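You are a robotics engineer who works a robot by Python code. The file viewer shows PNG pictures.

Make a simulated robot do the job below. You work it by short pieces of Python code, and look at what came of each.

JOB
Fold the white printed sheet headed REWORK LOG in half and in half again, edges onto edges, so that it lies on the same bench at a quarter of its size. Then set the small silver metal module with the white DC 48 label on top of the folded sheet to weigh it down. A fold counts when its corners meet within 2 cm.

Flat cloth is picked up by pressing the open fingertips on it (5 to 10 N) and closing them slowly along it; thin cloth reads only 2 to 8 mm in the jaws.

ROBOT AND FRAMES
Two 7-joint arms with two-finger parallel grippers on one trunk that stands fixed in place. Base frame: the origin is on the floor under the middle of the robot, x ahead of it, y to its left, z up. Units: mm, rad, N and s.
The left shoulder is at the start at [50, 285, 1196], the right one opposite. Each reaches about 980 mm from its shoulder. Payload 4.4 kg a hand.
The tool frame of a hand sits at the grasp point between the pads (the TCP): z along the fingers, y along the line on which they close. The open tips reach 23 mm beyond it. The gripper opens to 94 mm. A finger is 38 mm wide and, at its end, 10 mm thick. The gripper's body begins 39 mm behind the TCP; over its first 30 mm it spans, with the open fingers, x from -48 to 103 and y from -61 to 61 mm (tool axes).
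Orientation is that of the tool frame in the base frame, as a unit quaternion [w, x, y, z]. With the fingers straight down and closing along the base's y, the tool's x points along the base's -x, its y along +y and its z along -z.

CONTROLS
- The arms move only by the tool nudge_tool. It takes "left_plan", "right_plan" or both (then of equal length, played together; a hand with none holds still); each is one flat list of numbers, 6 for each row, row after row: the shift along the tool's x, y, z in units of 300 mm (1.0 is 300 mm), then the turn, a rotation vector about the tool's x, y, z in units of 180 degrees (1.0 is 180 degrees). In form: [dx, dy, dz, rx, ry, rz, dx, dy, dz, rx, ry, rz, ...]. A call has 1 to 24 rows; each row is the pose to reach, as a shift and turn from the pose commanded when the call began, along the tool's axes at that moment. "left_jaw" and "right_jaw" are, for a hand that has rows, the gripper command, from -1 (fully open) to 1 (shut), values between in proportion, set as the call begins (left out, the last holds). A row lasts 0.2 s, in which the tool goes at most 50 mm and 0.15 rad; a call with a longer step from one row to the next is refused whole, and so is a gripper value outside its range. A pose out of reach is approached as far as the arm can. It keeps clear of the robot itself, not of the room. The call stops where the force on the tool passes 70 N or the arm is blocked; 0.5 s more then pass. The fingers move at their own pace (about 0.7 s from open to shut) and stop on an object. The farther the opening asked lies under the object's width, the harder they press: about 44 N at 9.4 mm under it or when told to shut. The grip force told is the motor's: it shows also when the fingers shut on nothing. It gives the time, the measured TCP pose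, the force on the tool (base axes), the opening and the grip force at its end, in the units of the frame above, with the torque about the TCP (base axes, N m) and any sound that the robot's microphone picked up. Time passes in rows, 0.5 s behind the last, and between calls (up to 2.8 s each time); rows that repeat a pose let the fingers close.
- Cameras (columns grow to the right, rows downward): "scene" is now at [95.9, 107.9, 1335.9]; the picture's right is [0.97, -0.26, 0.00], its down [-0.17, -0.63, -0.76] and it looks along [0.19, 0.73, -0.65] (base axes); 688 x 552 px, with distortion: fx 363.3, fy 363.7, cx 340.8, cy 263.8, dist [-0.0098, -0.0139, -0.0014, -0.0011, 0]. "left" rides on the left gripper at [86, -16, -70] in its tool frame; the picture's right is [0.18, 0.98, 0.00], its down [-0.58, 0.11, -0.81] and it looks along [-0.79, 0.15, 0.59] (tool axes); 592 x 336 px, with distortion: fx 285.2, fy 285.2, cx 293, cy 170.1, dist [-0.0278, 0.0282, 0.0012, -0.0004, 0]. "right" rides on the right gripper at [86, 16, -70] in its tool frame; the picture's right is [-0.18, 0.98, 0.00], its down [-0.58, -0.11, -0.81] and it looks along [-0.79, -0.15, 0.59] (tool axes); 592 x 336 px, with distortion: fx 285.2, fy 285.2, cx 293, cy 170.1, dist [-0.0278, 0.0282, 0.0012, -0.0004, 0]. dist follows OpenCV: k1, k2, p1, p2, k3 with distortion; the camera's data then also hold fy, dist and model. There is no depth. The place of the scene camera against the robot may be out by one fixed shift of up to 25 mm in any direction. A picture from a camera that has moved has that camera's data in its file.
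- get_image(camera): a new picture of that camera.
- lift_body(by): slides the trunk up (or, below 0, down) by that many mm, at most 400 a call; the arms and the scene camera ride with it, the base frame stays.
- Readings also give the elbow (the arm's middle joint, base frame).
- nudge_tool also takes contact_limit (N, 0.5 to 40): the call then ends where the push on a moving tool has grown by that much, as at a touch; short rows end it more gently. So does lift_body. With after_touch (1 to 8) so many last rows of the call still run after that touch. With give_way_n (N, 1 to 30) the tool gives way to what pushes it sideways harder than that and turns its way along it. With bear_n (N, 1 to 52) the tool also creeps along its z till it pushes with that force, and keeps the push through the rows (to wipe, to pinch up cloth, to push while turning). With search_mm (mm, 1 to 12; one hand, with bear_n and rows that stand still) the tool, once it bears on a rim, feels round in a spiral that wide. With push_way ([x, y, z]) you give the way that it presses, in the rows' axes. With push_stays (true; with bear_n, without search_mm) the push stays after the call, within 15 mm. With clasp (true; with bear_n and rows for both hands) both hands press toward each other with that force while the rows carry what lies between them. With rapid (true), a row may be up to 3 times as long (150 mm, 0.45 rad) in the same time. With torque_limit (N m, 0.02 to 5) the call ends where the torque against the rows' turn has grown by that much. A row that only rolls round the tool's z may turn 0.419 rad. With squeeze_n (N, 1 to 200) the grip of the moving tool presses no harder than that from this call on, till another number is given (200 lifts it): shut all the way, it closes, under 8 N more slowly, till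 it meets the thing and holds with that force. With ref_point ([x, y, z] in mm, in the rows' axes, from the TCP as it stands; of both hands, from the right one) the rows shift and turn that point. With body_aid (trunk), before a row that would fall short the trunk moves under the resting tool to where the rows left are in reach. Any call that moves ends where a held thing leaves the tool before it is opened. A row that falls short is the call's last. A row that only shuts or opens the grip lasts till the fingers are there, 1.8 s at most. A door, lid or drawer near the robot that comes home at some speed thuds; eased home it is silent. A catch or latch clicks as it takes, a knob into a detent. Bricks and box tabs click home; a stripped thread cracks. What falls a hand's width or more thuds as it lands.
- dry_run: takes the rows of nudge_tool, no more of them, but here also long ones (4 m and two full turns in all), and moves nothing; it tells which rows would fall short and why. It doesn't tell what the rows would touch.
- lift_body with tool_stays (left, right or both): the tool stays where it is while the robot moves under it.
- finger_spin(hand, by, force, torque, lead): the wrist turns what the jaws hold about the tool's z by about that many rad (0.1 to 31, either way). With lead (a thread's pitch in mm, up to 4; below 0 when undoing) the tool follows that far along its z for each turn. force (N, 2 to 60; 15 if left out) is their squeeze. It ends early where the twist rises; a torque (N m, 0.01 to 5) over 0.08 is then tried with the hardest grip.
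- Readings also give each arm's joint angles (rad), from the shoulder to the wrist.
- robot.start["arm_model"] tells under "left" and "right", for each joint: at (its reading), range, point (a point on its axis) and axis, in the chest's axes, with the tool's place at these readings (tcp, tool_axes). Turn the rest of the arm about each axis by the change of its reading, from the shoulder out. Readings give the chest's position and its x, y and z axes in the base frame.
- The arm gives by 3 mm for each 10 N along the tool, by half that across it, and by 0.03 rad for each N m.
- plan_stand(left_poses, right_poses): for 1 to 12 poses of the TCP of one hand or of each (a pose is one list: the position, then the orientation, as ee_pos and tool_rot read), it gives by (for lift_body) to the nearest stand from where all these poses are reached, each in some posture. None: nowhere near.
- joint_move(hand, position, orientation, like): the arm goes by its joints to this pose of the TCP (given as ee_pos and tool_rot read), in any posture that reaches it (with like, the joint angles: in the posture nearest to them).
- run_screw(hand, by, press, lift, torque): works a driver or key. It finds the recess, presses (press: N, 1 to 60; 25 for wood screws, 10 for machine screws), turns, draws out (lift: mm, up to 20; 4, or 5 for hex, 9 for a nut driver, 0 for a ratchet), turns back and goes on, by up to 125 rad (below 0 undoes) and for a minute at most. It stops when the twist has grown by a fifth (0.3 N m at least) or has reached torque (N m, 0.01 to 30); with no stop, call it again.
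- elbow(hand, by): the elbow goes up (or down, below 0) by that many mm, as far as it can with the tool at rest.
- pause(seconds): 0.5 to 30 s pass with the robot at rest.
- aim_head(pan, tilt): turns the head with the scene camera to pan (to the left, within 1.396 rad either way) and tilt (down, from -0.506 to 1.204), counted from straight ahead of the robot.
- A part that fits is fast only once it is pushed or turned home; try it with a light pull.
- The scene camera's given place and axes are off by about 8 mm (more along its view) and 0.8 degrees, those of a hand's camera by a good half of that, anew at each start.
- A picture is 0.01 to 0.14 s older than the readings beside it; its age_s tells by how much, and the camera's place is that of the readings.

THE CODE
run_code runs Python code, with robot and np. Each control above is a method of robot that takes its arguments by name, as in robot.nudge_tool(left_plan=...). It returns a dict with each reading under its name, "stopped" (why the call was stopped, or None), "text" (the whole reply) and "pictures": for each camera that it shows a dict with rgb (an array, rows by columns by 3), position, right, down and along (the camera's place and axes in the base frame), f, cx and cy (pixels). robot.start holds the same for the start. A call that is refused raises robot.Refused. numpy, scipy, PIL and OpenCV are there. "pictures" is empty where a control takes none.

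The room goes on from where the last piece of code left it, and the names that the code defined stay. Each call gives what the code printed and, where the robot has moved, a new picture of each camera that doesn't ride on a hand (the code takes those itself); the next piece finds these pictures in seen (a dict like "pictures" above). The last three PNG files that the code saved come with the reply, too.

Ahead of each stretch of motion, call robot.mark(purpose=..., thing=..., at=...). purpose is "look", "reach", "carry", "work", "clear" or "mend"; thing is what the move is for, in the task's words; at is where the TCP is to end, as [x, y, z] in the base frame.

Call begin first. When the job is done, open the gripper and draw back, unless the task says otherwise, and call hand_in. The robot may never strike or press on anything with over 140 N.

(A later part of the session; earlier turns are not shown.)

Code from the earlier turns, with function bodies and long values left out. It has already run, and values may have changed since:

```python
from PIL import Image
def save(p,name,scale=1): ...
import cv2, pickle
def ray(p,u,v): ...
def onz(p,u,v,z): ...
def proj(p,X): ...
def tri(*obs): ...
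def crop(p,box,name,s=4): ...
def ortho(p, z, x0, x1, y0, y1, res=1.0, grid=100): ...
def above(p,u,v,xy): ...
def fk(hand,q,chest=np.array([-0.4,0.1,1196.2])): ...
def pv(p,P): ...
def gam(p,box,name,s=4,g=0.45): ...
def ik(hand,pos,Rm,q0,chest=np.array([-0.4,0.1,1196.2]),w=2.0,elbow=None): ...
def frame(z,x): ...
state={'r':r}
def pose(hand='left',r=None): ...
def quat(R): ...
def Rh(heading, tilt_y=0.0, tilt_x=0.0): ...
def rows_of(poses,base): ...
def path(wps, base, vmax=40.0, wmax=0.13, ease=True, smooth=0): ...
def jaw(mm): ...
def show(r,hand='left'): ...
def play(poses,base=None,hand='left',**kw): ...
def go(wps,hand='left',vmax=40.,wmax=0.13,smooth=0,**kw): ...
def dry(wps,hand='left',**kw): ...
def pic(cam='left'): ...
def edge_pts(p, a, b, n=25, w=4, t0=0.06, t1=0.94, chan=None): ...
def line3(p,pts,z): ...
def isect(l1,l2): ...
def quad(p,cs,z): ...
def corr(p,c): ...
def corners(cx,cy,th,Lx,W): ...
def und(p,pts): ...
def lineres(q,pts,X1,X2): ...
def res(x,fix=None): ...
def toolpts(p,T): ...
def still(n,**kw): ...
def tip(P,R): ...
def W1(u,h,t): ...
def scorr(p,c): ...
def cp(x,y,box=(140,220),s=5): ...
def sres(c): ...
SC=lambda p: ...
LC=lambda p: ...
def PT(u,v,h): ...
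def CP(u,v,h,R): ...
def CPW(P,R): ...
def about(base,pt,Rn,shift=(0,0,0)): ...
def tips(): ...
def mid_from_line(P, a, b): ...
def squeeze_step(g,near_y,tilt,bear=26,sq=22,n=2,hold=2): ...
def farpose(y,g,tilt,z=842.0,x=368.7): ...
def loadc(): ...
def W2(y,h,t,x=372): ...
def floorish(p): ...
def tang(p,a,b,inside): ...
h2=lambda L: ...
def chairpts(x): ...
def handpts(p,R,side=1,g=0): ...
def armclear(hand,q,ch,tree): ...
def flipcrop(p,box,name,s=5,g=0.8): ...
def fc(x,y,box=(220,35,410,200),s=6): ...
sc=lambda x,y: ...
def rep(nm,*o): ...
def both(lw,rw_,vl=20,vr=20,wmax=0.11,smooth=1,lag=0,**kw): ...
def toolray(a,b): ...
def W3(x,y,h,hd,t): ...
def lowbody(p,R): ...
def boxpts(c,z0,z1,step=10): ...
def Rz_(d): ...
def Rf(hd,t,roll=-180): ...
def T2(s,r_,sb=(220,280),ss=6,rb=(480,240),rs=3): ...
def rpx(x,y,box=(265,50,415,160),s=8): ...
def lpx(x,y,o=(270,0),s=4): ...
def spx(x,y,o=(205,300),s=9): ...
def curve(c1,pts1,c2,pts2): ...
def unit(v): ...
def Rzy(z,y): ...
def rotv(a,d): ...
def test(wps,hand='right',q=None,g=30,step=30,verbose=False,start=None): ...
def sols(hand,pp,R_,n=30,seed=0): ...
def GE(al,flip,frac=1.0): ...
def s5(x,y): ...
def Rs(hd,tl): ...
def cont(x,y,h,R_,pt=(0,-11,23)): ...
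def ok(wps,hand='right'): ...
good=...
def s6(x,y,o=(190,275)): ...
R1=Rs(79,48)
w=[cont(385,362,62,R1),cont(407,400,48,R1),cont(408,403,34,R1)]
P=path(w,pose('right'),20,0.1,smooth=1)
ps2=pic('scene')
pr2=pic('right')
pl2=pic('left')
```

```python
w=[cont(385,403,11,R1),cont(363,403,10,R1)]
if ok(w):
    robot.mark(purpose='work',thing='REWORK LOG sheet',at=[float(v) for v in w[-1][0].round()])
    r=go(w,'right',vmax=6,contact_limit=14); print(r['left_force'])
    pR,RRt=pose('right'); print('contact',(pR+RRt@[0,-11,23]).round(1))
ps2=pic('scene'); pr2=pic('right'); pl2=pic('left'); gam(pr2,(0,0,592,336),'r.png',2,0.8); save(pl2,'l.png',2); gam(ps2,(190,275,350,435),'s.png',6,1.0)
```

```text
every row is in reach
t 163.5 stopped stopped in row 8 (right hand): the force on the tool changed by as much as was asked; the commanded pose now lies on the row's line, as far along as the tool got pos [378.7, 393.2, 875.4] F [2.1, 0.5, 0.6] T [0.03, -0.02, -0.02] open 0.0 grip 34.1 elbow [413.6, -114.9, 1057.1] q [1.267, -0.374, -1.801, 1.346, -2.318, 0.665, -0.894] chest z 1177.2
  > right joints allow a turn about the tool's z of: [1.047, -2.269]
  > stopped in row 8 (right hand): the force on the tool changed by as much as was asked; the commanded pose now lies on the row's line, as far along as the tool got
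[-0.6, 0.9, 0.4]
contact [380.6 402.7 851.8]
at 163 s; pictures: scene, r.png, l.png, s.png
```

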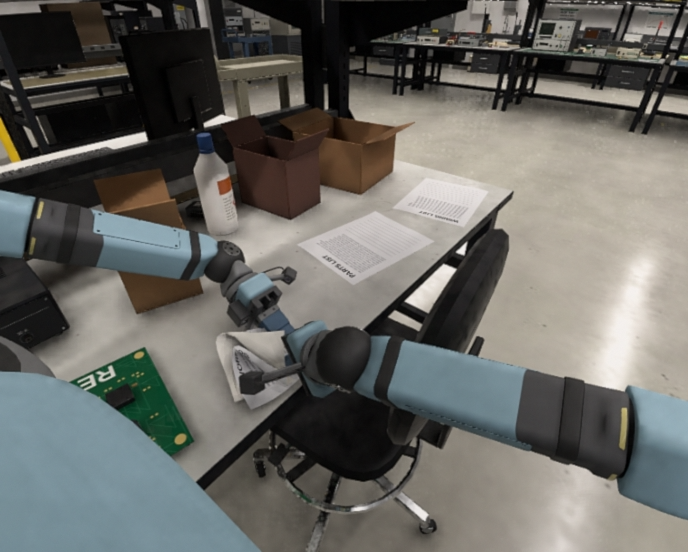

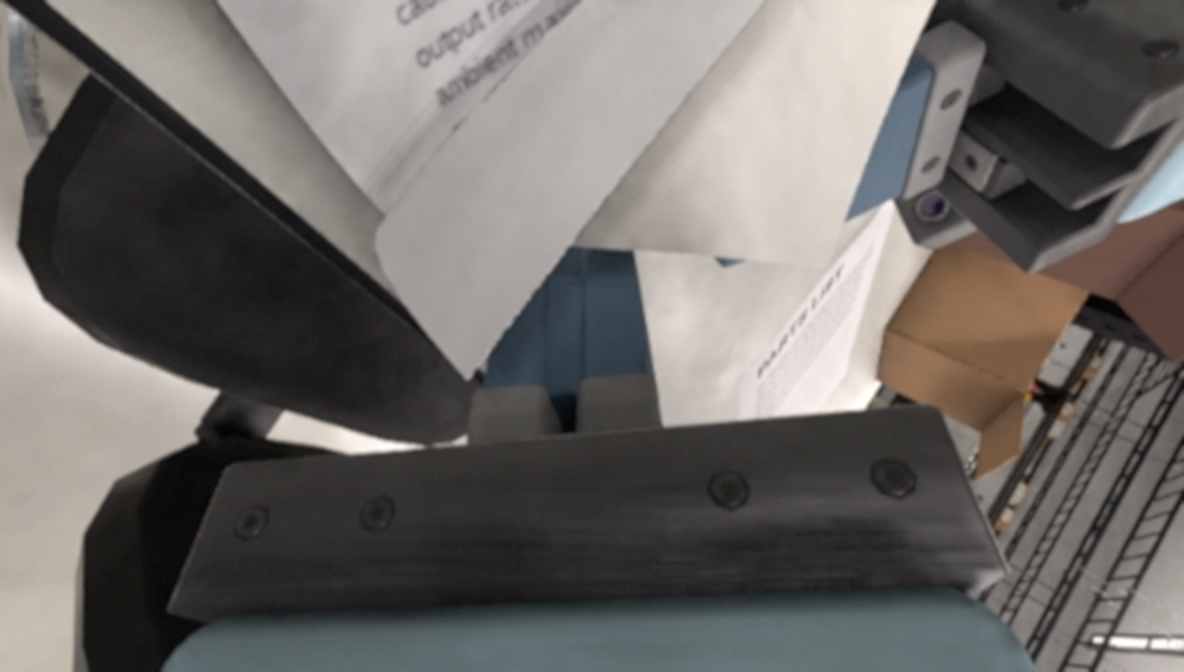

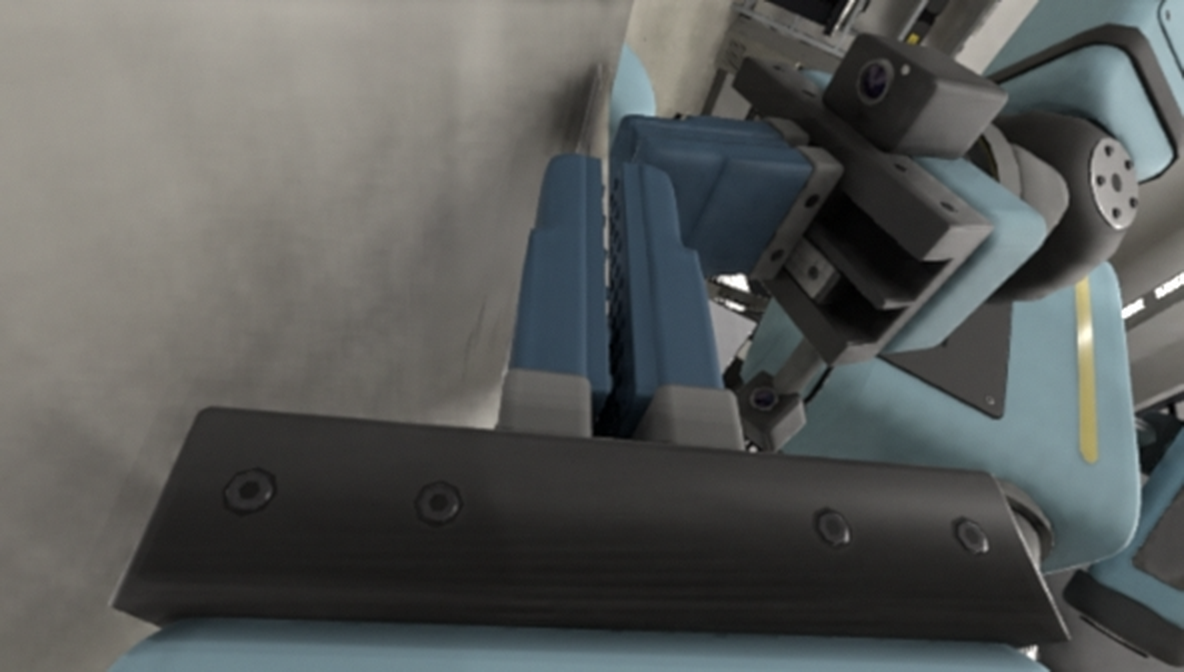

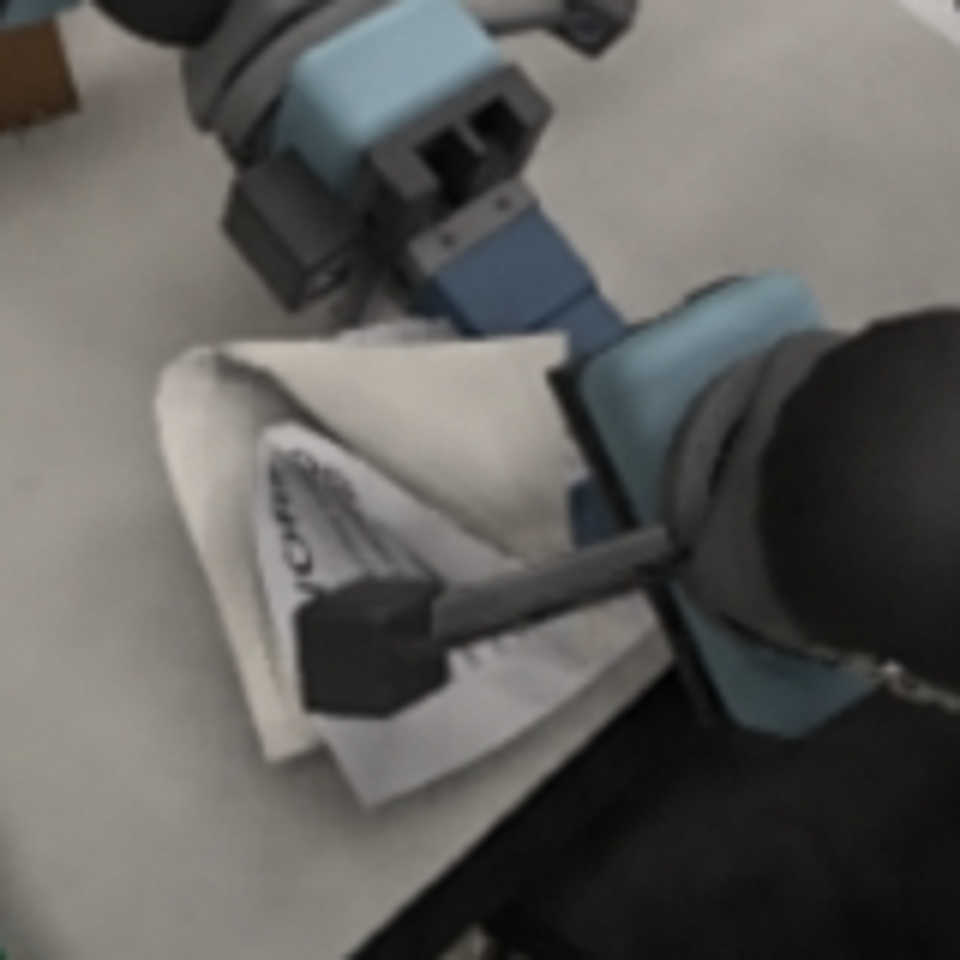

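```python
print(state['r']['text'][:700])
print("A' corner",onz(SC(ps2),*s6(270,765),855),"B' corner",onz(SC(ps2),*s6(368,808),865))
print('A corner',tri((SC(ps2),*s6(563,335)),(pr2,420,134)))
gam(pl2,(260,0,400,140),'l.png',7,1.0); gam(ps2,(205,310,315,420),'s.png',10,1.3)
```

```text
time_s: 163.5
left_ee_pos: [396.9, 460.3, 877.2]
left_tool_rot: [0.509, 0.86, -0.008, -0.008]
left_force: [-0.6, 0.9, 0.4]
left_torque: [-0.02, -0.01, -0.1]
left_opening: 2.3
left_finger_force: 43.9
left_joint angles: [0.796, 1.552, -1.356, 1.862, 2.635, -1.058, 2.791]
left_elbow: [72.1, 702.4, 1160.3]
right_ee_pos: [378.7, 393.2, 875.4]
right_tool_rot: [0.041, 0.09, 0.91, 0.404]
right_force: [2.1, 0.5, 0.6]
right_torque: [0.03, -0.02, -0.02]
right_opening: 0.0
right_finger_force: 34.1
right_joint angles: [1.267, -0.374, -1.801, 1.346, -2.318, 0.665, -0.894]
right_elbow: [413.6, -114.9, 1057.1]
right joints allow a turn about the tool's z of: [1.047, -2.269]
trunk travel left (down, up): [-2
A' corner [269.56 417.32 855.  ] B' corner [274.61 383.21 865.  ]
A corner (array([381.9 , 425.38, 910.66]), [array([0.3, 0.2]), array([ 1.6, -1.2])])
at 163 s; pictures: l.png, s.png
```

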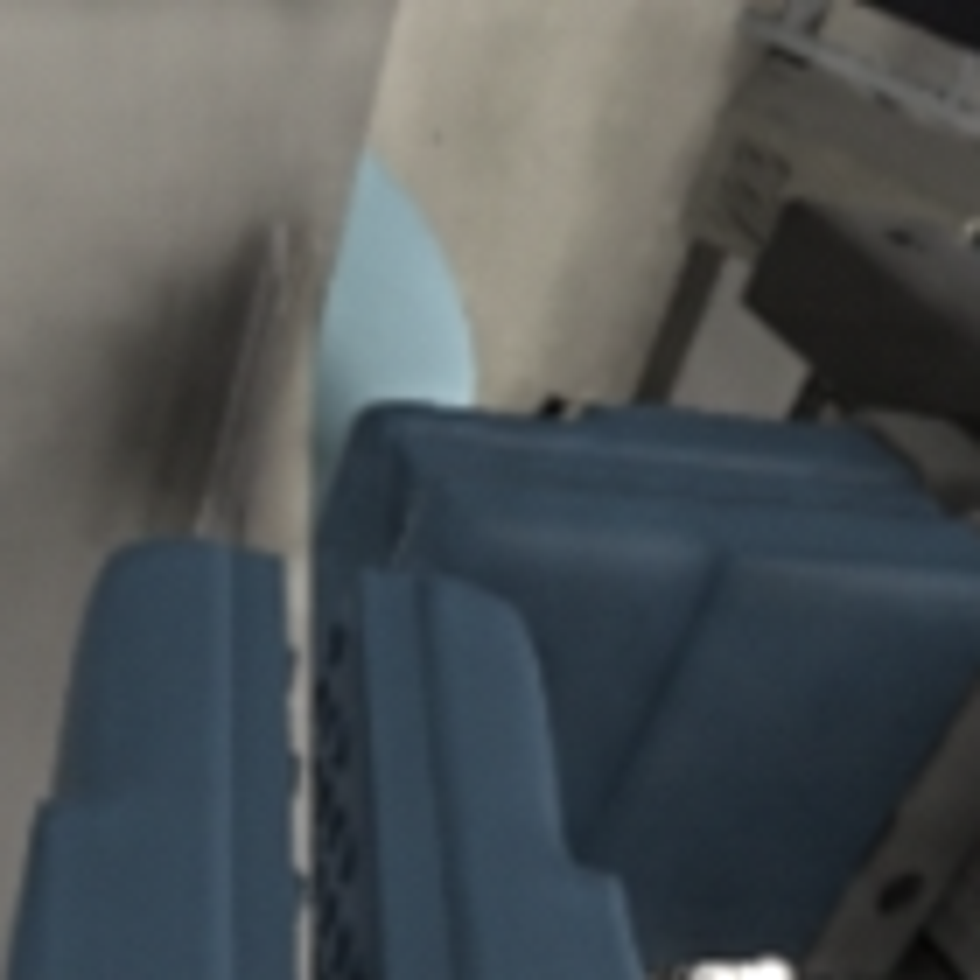

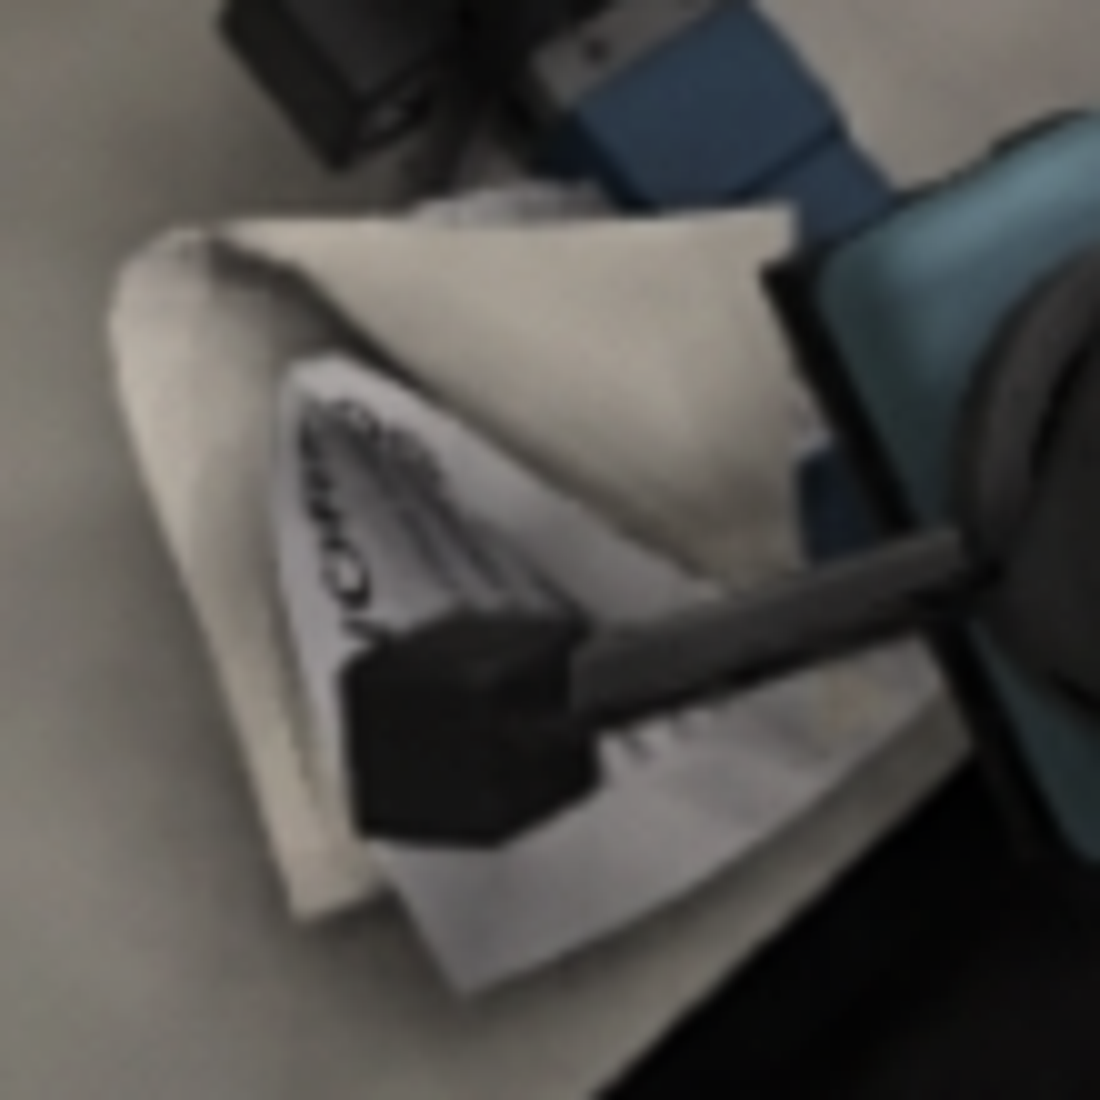

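```python
c=SC(ps2); d=ray(c,*s6(563,335)); a=np.array(Image.fromarray(pl2['rgb']).resize((1184,672),Image.BICUBIC)); b=np.array(Image.fromarray(pr2['rgb']).resize((1184,672),Image.BICUBIC))
for z in range(890,960,10):
    X=onz(c,*s6(563,335),z); print(X.round())
    for im,cam in ((a,LC(pl2)),(b,pr2)):
        u,v=((proj(cam,X)[0]+.5)*2).astype(int); cv2.circle(im,(u,v),3,(255,0,0),-1); cv2.putText(im,str(z),(u+3,v),0,0.4,(255,255,0),1)
Image.fromarray(a).crop((500,50,1000,500)).resize((1000,900)).save('l.png'); Image.fromarray(b).save('r.png')
```

```text
[394. 443. 890.]
[388. 435. 900.]
[382. 427. 910.]
[376. 419. 920.]
[370. 411. 930.]
[364. 403. 940.]
[358. 395. 950.]
at 163 s; pictures: l.png, r.png
```

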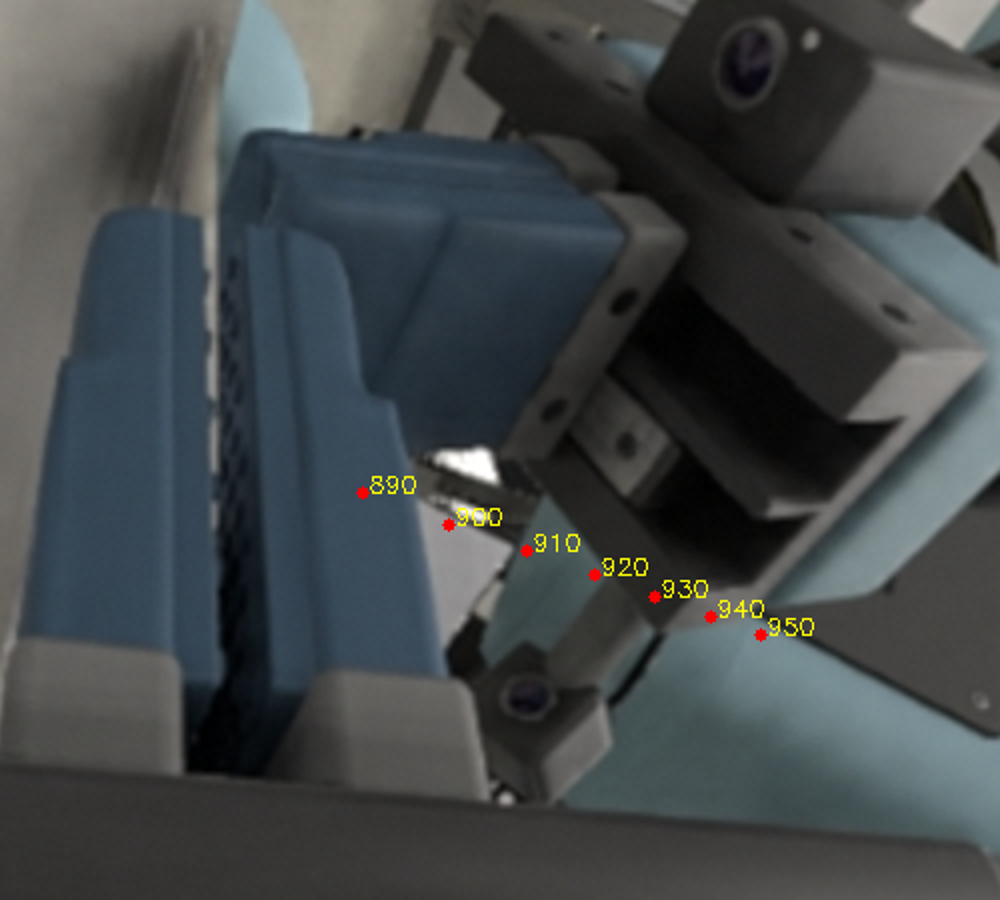

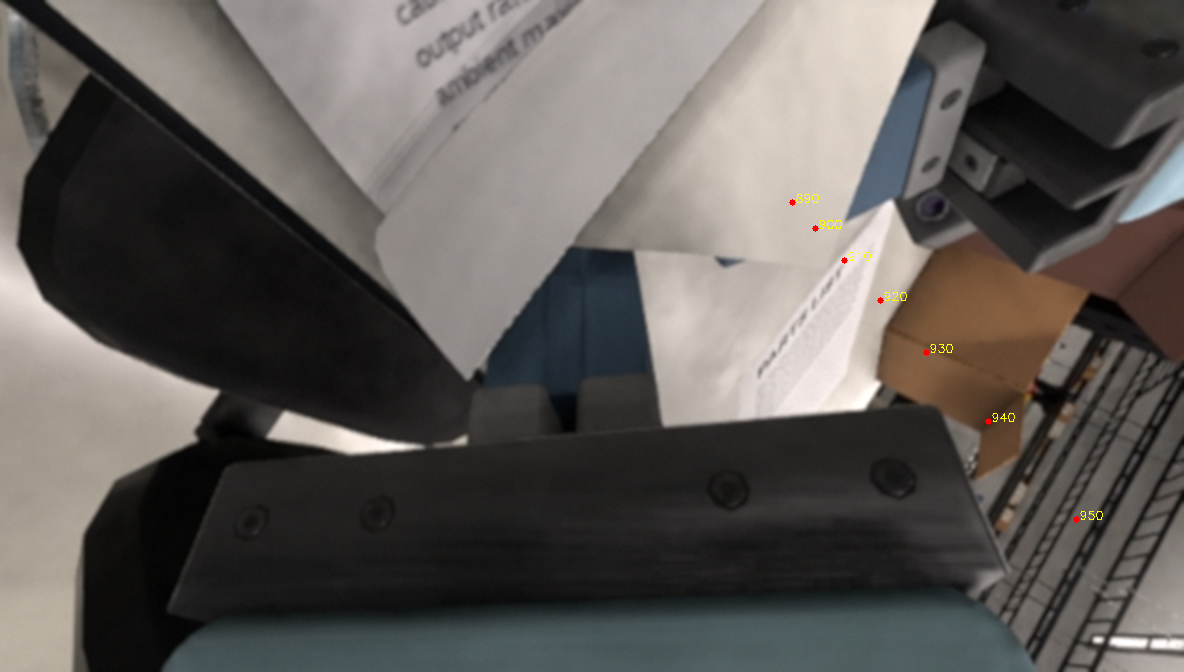

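```python
w=[cont(390,398,25,R1),cont(398,378,55,R1),cont(392,372,80,R1)]
P=path(w,pose('right'),15,0.1,smooth=1)
q0=np.array(state['r']['right_joint angles']); print(test(w,g=0))
if ok(P):
    robot.mark(purpose='mend',thing='REWORK LOG sheet',at=[float(v) for v in w[-1][0].round()])
    r=play(P,hand='right'); print(r['left_force'],r['left_opening'])
ps2=pic('scene'); pr2=pic('right'); pl2=pic('left'); gam(pr2,(0,0,592,336),'r.png',2,0.8); save(pl2,'l.png',2); gam(ps2,(190,275,350,435),'s.png',6,1.0)
```

```text
(np.float64(0.0), 26, 22, array([ 1.38, -0.29, -1.72,  1.49, -2.22,  0.73, -0.91]))
every row is in reach
t 165.2 stopped None pos [389.6, 361.3, 941.4] F [0.2, 0.8, 0.4] T [0.03, 0.0, -0.01] open 0.0 grip 34.5 elbow [440.1, -147.1, 1095.8] q [1.377, -0.286, -1.721, 1.491, -2.224, 0.723, -0.909] chest z 1177.2
  > right joints allow a turn about the tool's z of: [1.92, -2.443]
[-0.4, -0.1, 0.0] 2.2
at 165 s; pictures: scene, r.png, l.png, s.png
```

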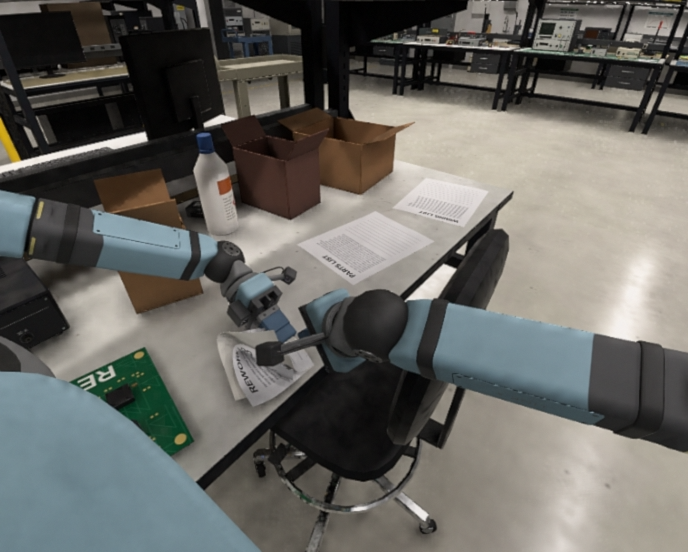

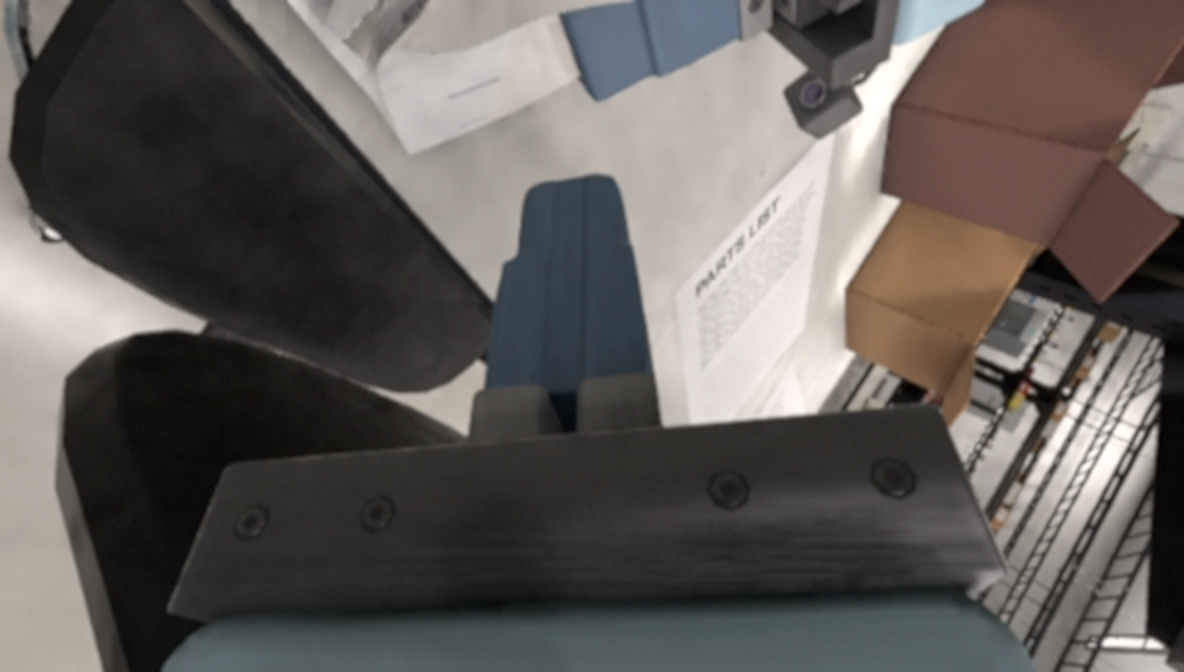

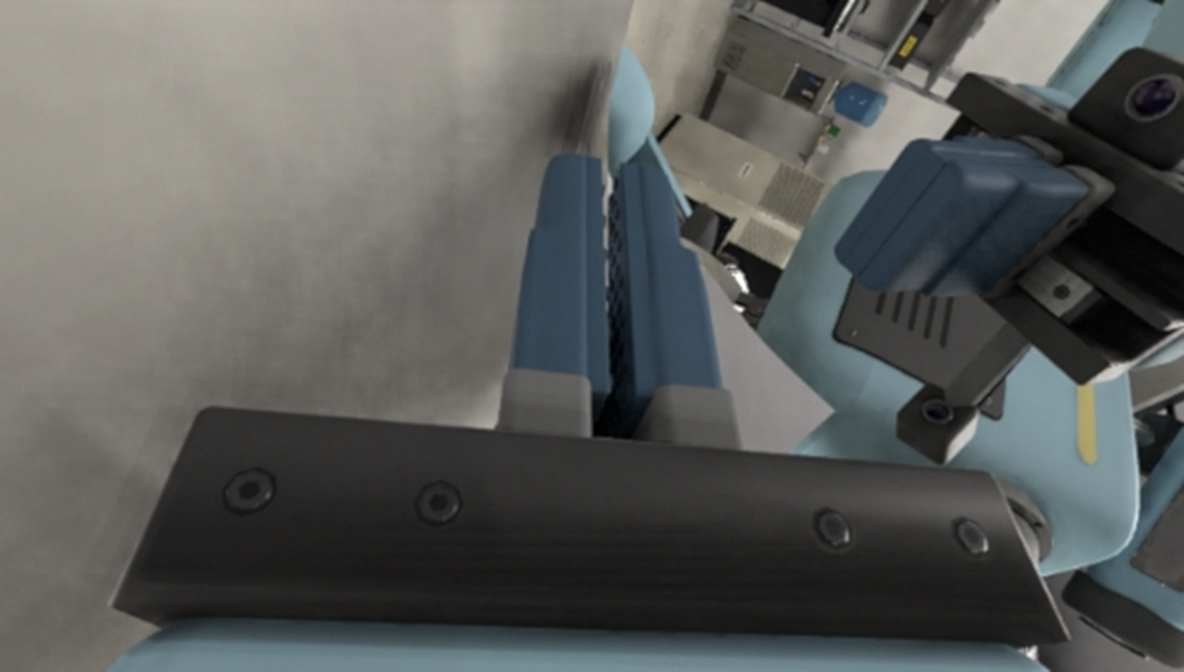

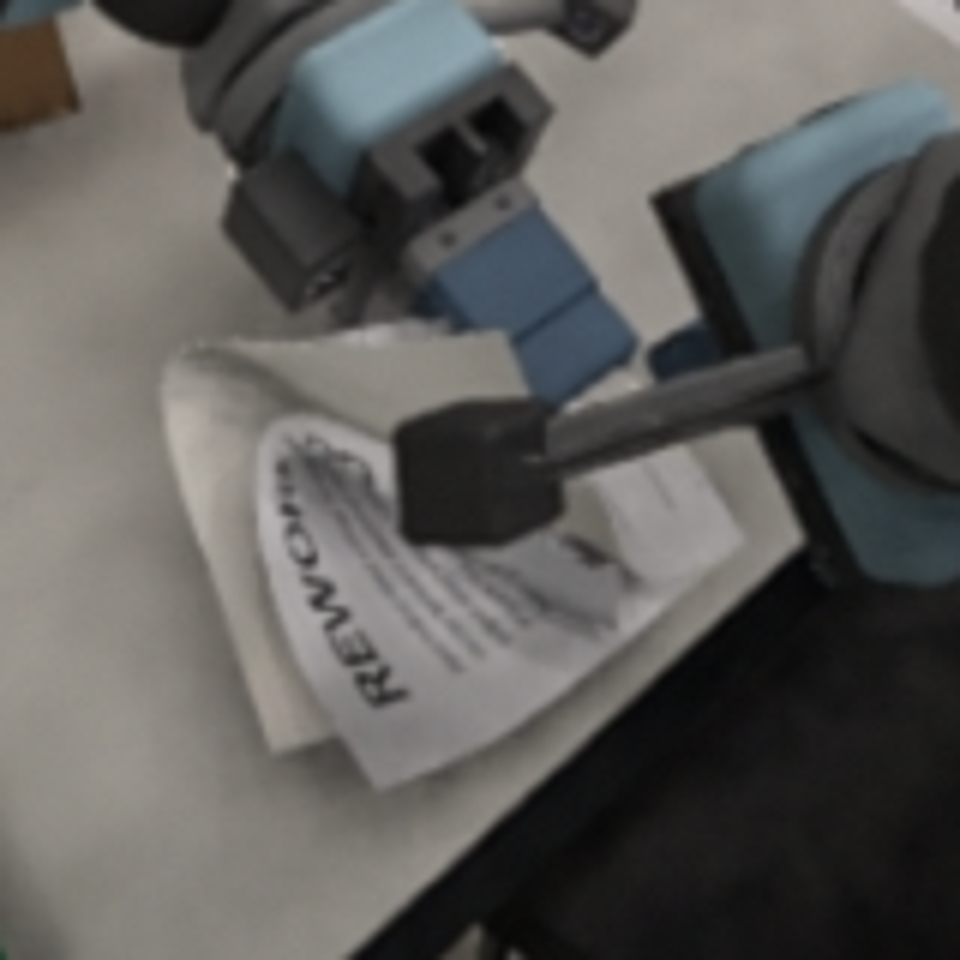

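```python
print('A corner',tri((SC(ps2),*s6(503,332)),(LC(pl2),416,205)))
curve(LC(pl2),[(400,189),(383,172),(366,150),(352,130)],SC(ps2),[s6(503,332),s6(535,400),s6(595,490),s6(640,580)])
print('hinge end',tri((SC(ps2),*s6(743,535)),(pr2,206,76)))
R2=Rs(82,57)
w=[cont(394,400,68,R2),cont(393,416,54,R2),cont(365,415,52,R2),cont(338,411,42,R2),cont(315,406,24,Rs(82,53)),cont(303,403,4,Rs(81,50))]
P=path(w,pose('right'),12,0.1,smooth=1); print(len(P)); ok(P[:24])
q0=np.array(state['r']['right_joint angles']); print(test(w,g=0,verbose=True))
```

```text
A corner (array([353.72, 414.14, 942.17]), [array([-0.8, -0.2]), array([ 0.4, -1.9])])
   [357. 414. 930.] 0.1 0.39
   [358. 409. 917.] 0.1 1.01
   [360. 402. 903.] 0.0 1.54
   [362. 394. 889.] 0.0 2.07
hinge end (array([397.27, 378.57, 853.43]), [array([ 0. , -0.2]), array([-0.5, -0.3])])
15
every row is in reach
[391. 374. 936.] 0.0 [ 1.34 -0.29 -1.72  1.46 -2.29  0.65 -0.91] (73, 32)
[392. 397. 922.] 0.0 [ 1.28 -0.33 -1.73  1.39 -2.36  0.55 -0.93] (56, 39)
[372. 402. 915.] 0.0 [ 1.24 -0.34 -1.73  1.4  -2.42  0.58 -0.9 ] (65, 52)
[346. 399. 908.] 0.0 [ 1.2  -0.35 -1.73  1.44 -2.5   0.63 -0.85] (81, 66)
[323. 396. 895.] 0.0 [ 1.18 -0.36 -1.76  1.47 -2.52  0.68 -0.82] (93, 83)
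[308. 394. 879.] 0.0 [ 1.17 -0.37 -1.78  1.47 -2.52  0.72 -0.81] (100, 95)
[301. 393. 868.] 0.0 [ 1.15 -0.38 -1.79  1.47 -2.52  0.76 -0.81] (103, 101)
(np.float64(0.0), 32, 3, array([ 1.15, -0.38, -1.79,  1.47, -2.52,  0.76, -0.81]))
at 165 s; pictures: scene
```

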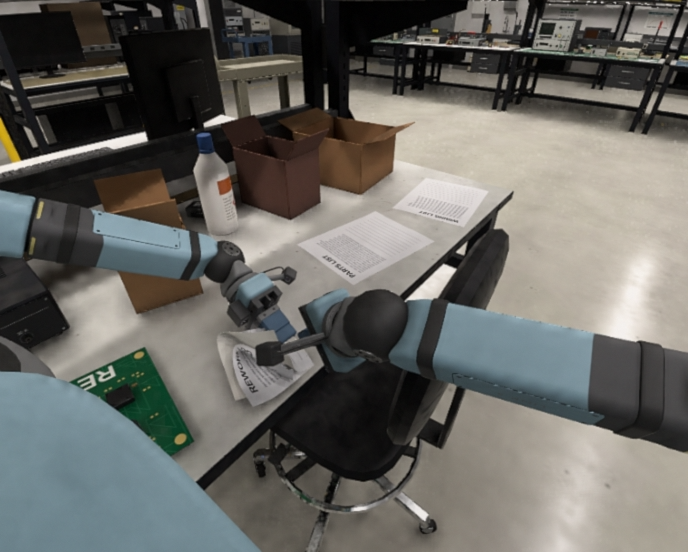

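```python
w=[cont(394,400,68,R2),cont(391,417,56,R2),cont(362,417,56,R2),cont(335,415,48,R2),cont(318,413,36,R2)]
P=path(w,pose('right'),10,0.1,smooth=1)
if ok(P):
    robot.mark(purpose='work',thing='REWORK LOG sheet',at=[float(v) for v in w[-1][0].round()])
    r=play(P,hand='right',contact_limit=12); print(r['left_force'],r['left_opening'])
    pR,RRt=pose('right'); print('contact',(pR+RRt@[0,-11,23]).round(1))
ps2=pic('scene'); pr2=pic('right'); pl2=pic('left'); gam(pr2,(0,0,592,336),'r.png',2,0.8); save(pl2,'l.png',2); gam(ps2,(190,275,350,435),'s.png',6,1.0)
```

```text
every row is in reach
t 170.5 stopped None pos [316.3, 401.6, 899.1] F [-0.1, -0.1, 0.4] T [0.02, 0.03, -0.04] open 0.0 grip 34.4 elbow [401.7, -118.0, 1017.1] q [1.154, -0.361, -1.744, 1.471, -2.569, 0.672, -0.808] chest z 1177.2
  > right joints allow a turn about the tool's z of: [0.524, -2.443]
[0.9, 0.5, 0.8] 2.0
contact [318.1 414.6 877.2]
at 170 s; pictures: scene, r.png, l.png, s.png
```

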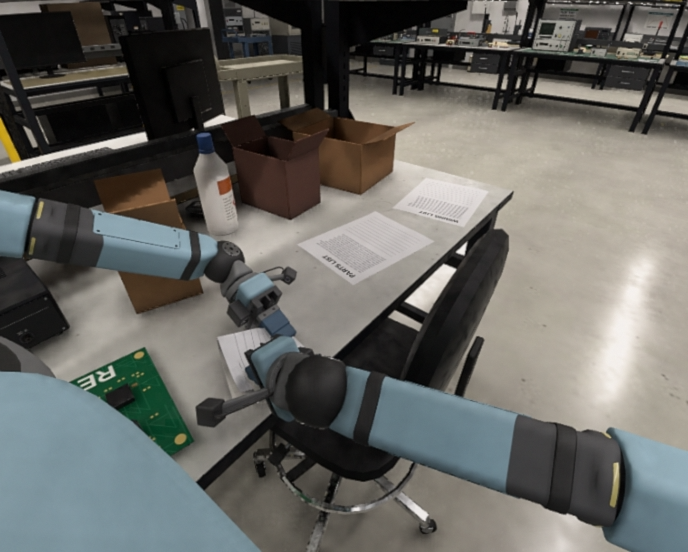

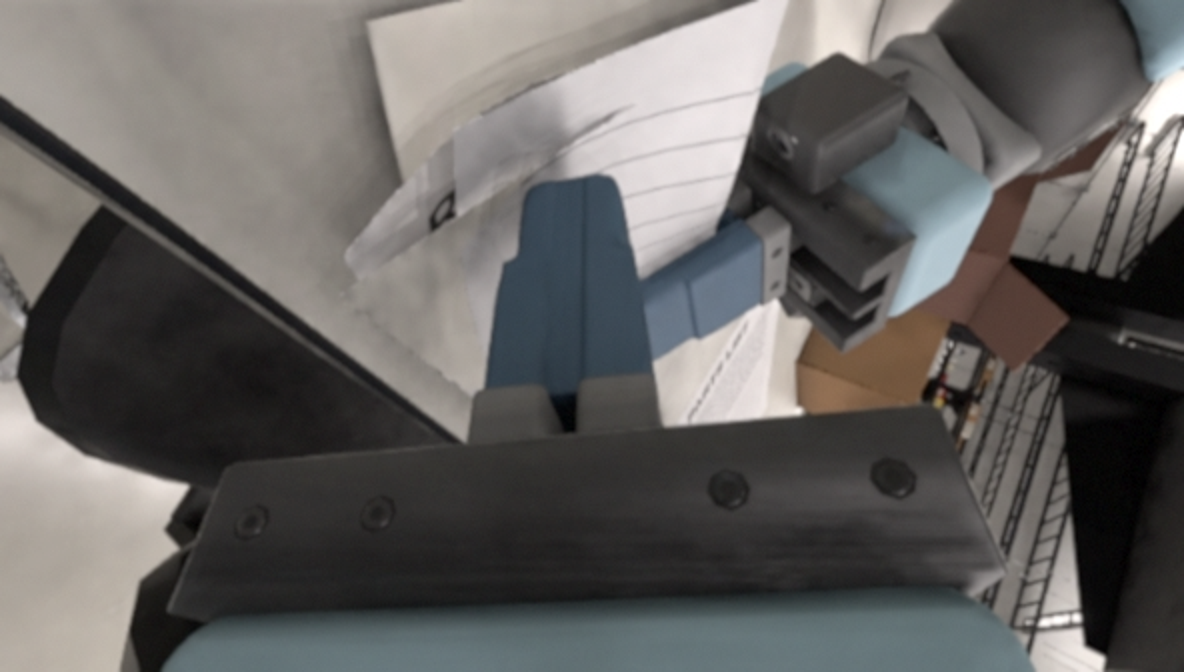

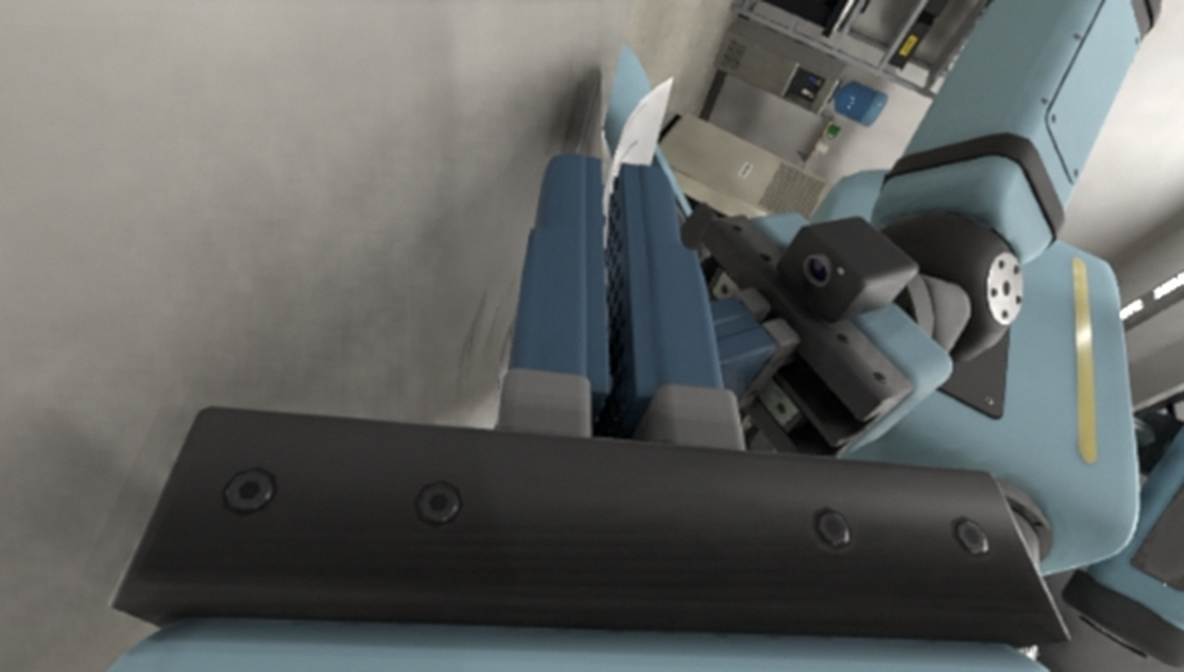

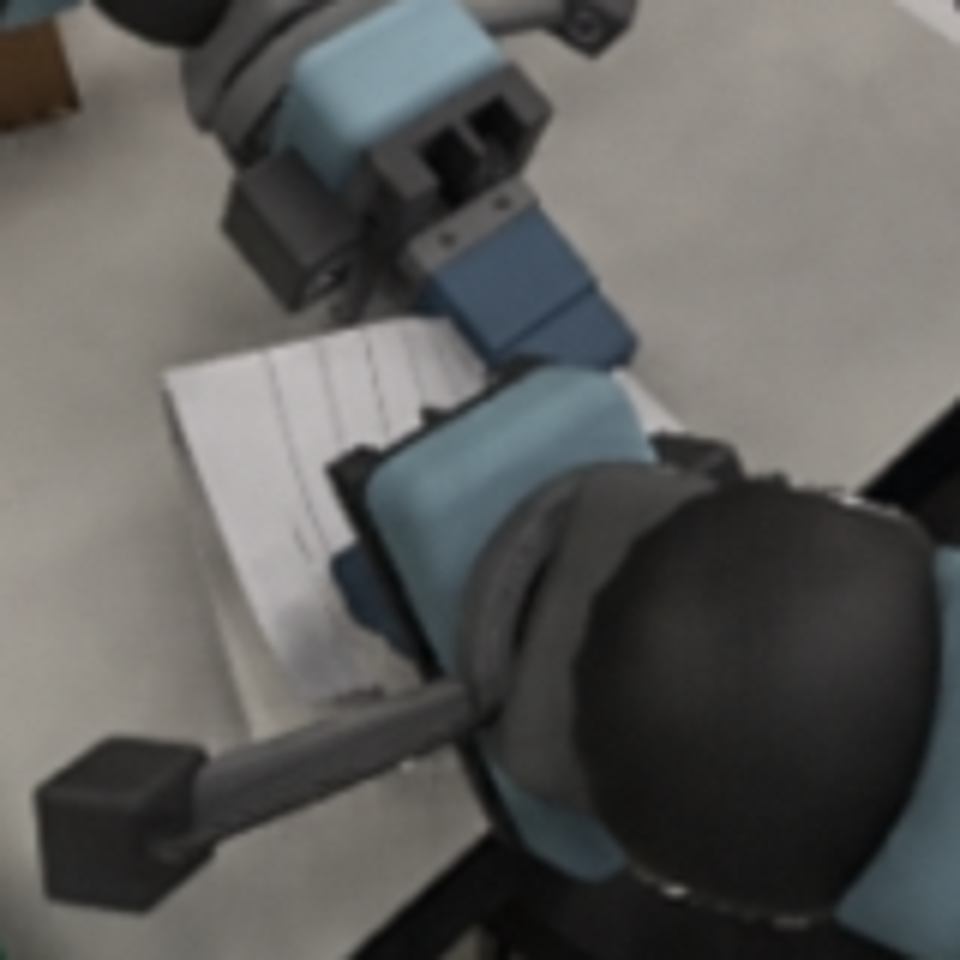

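```python
gam(pr2,(150,0,420,220),'r.png',4,1.8); gam(ps2,(205,320,295,420),'s.png',11,1.6); gam(pl2,(210,0,380,230),'l.png',4,1.2)
c=SC(ps2)
print('A corner',tri((c,*s6(310,700)),(pr2,227.5,64)))
print('B corner',tri((c,*s6(408,768)),(pr2,171.5,148)))
print('A ridge end',tri((c,*s6(163,372)),(pr2,394,-2)))
for z in (842,850,860,870,880): print(z,"A'",onz(pr2,183,10,z).round(),"B'",onz(pr2,172.5,129,z).round(),"B",onz(pr2,171.5,148,z).round(),'A',onz(pr2,227.5,64,z).round())
```

```text
A corner (array([278.33, 405.34, 882.5 ]), [array([0.1, 0.1]), array([ 0.6, -0.2])])
B corner (array([282.5 , 374.52, 881.22]), [array([-0. , -0.3]), array([-1.6, -0. ])])
A ridge end (array([313.78, 504.19, 898.17]), [array([2.9, 0.1]), array([ 4.8, -9.9])])
842 A' [278. 425. 842.] B' [310. 388. 842.] B [316. 382. 842.] A [310. 431. 842.]
850 A' [274. 420. 850.] B' [303. 386. 850.] B [309. 380. 850.] A [304. 425. 850.]
860 A' [269. 415. 860.] B' [296. 384. 860.] B [301. 379. 860.] A [296. 419. 860.]
870 A' [264. 409. 870.] B' [288. 382. 870.] B [292. 377. 870.] A [288. 413. 870.]
880 A' [259. 403. 880.] B' [280. 379. 880.] B [284. 375. 880.] A [280. 407. 880.]
at 170 s; pictures: r.png, s.png, l.png
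```

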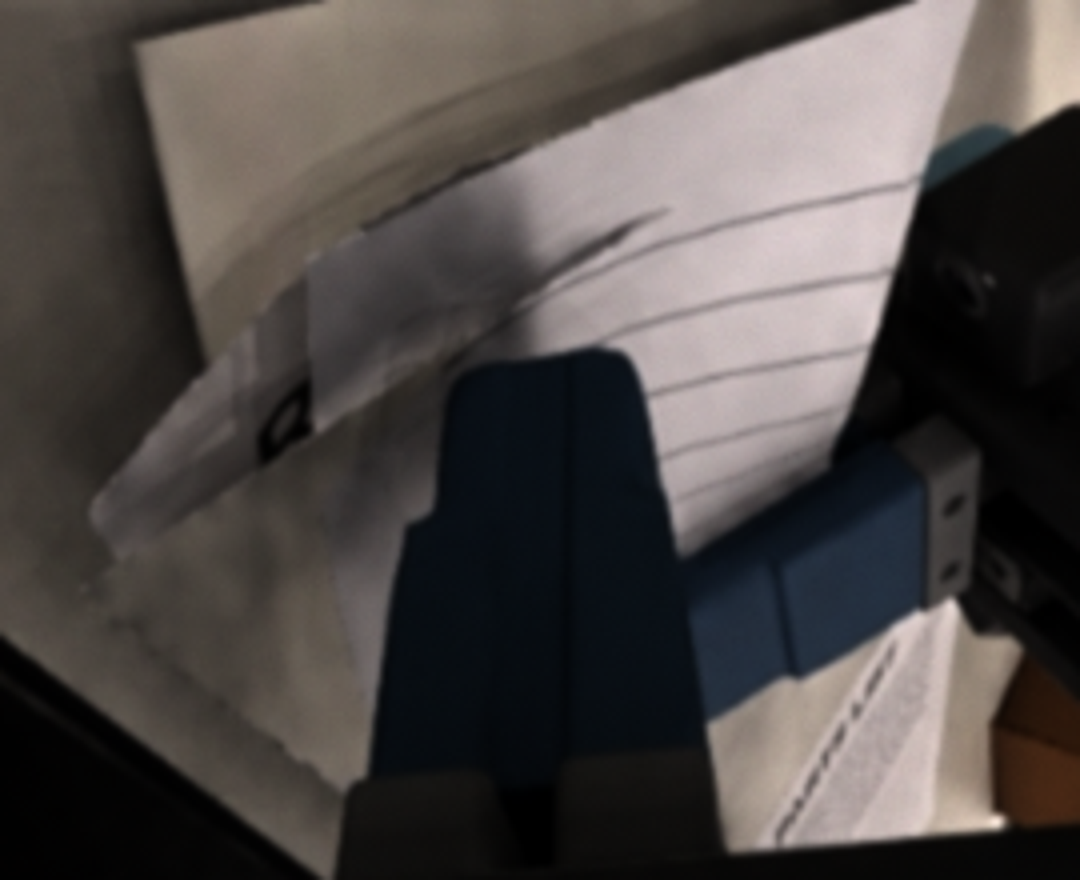

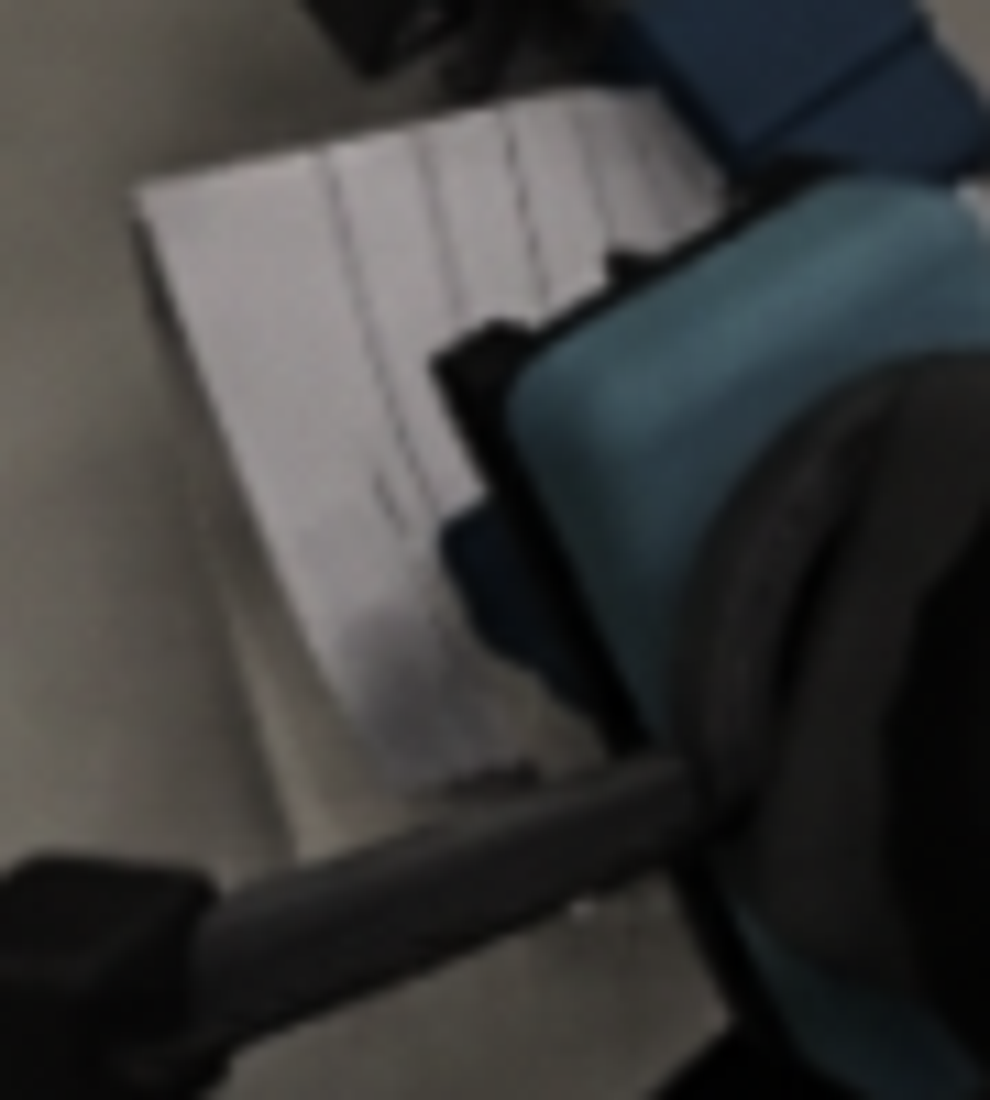

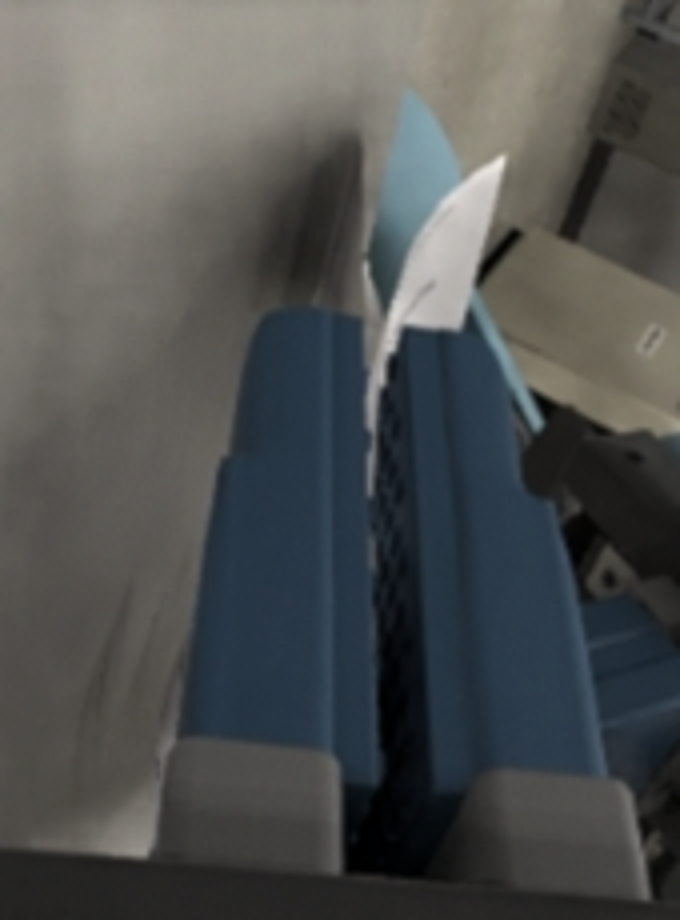

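```python
w=[cont(311,415,24,R2),cont(307,415,9,R2)]
P=path(w,pose('right'),6,0.1,smooth=1)
if not ok(P):
    R2=Rs(84,58); w=[cont(312,414,24,R2),cont(309,413,9,R2)]; P=path(w,pose('right'),6,0.1,smooth=1)
if ok(P):
    robot.mark(purpose='work',thing='REWORK LOG sheet',at=[float(v) for v in w[-1][0].round()])
    r=play(P,hand='right',contact_limit=10); print(r['left_force'],r['left_opening'])
    pR,RRt=pose('right'); print('contact',(pR+RRt@[0,-11,23]).round(1))
ps2=pic('scene'); pr2=pic('right'); pl2=pic('left'); gam(pr2,(0,0,592,336),'r.png',2,1.3); save(pl2,'l.png',2); gam(ps2,(190,275,350,435),'s.png',6,1.0)
```

```text
every row is in reach
every row is in reach
t 172.3 stopped None pos [306.2, 401.4, 874.2] F [3.0, 1.2, 6.9] T [0.16, -0.12, -0.05] open 0.0 grip 34.0 elbow [389.7, -119.3, 993.4] q [1.086, -0.358, -1.766, 1.461, -2.662, 0.654, -0.785] chest z 1177.2
  > right joints allow a turn about the tool's z of: [0.524, -2.443]
[-2.7, -0.9, -1.0] 2.1
contact [308.1 414.9 852.6]
at 172 s; pictures: scene, r.png, l.png, s.png
```

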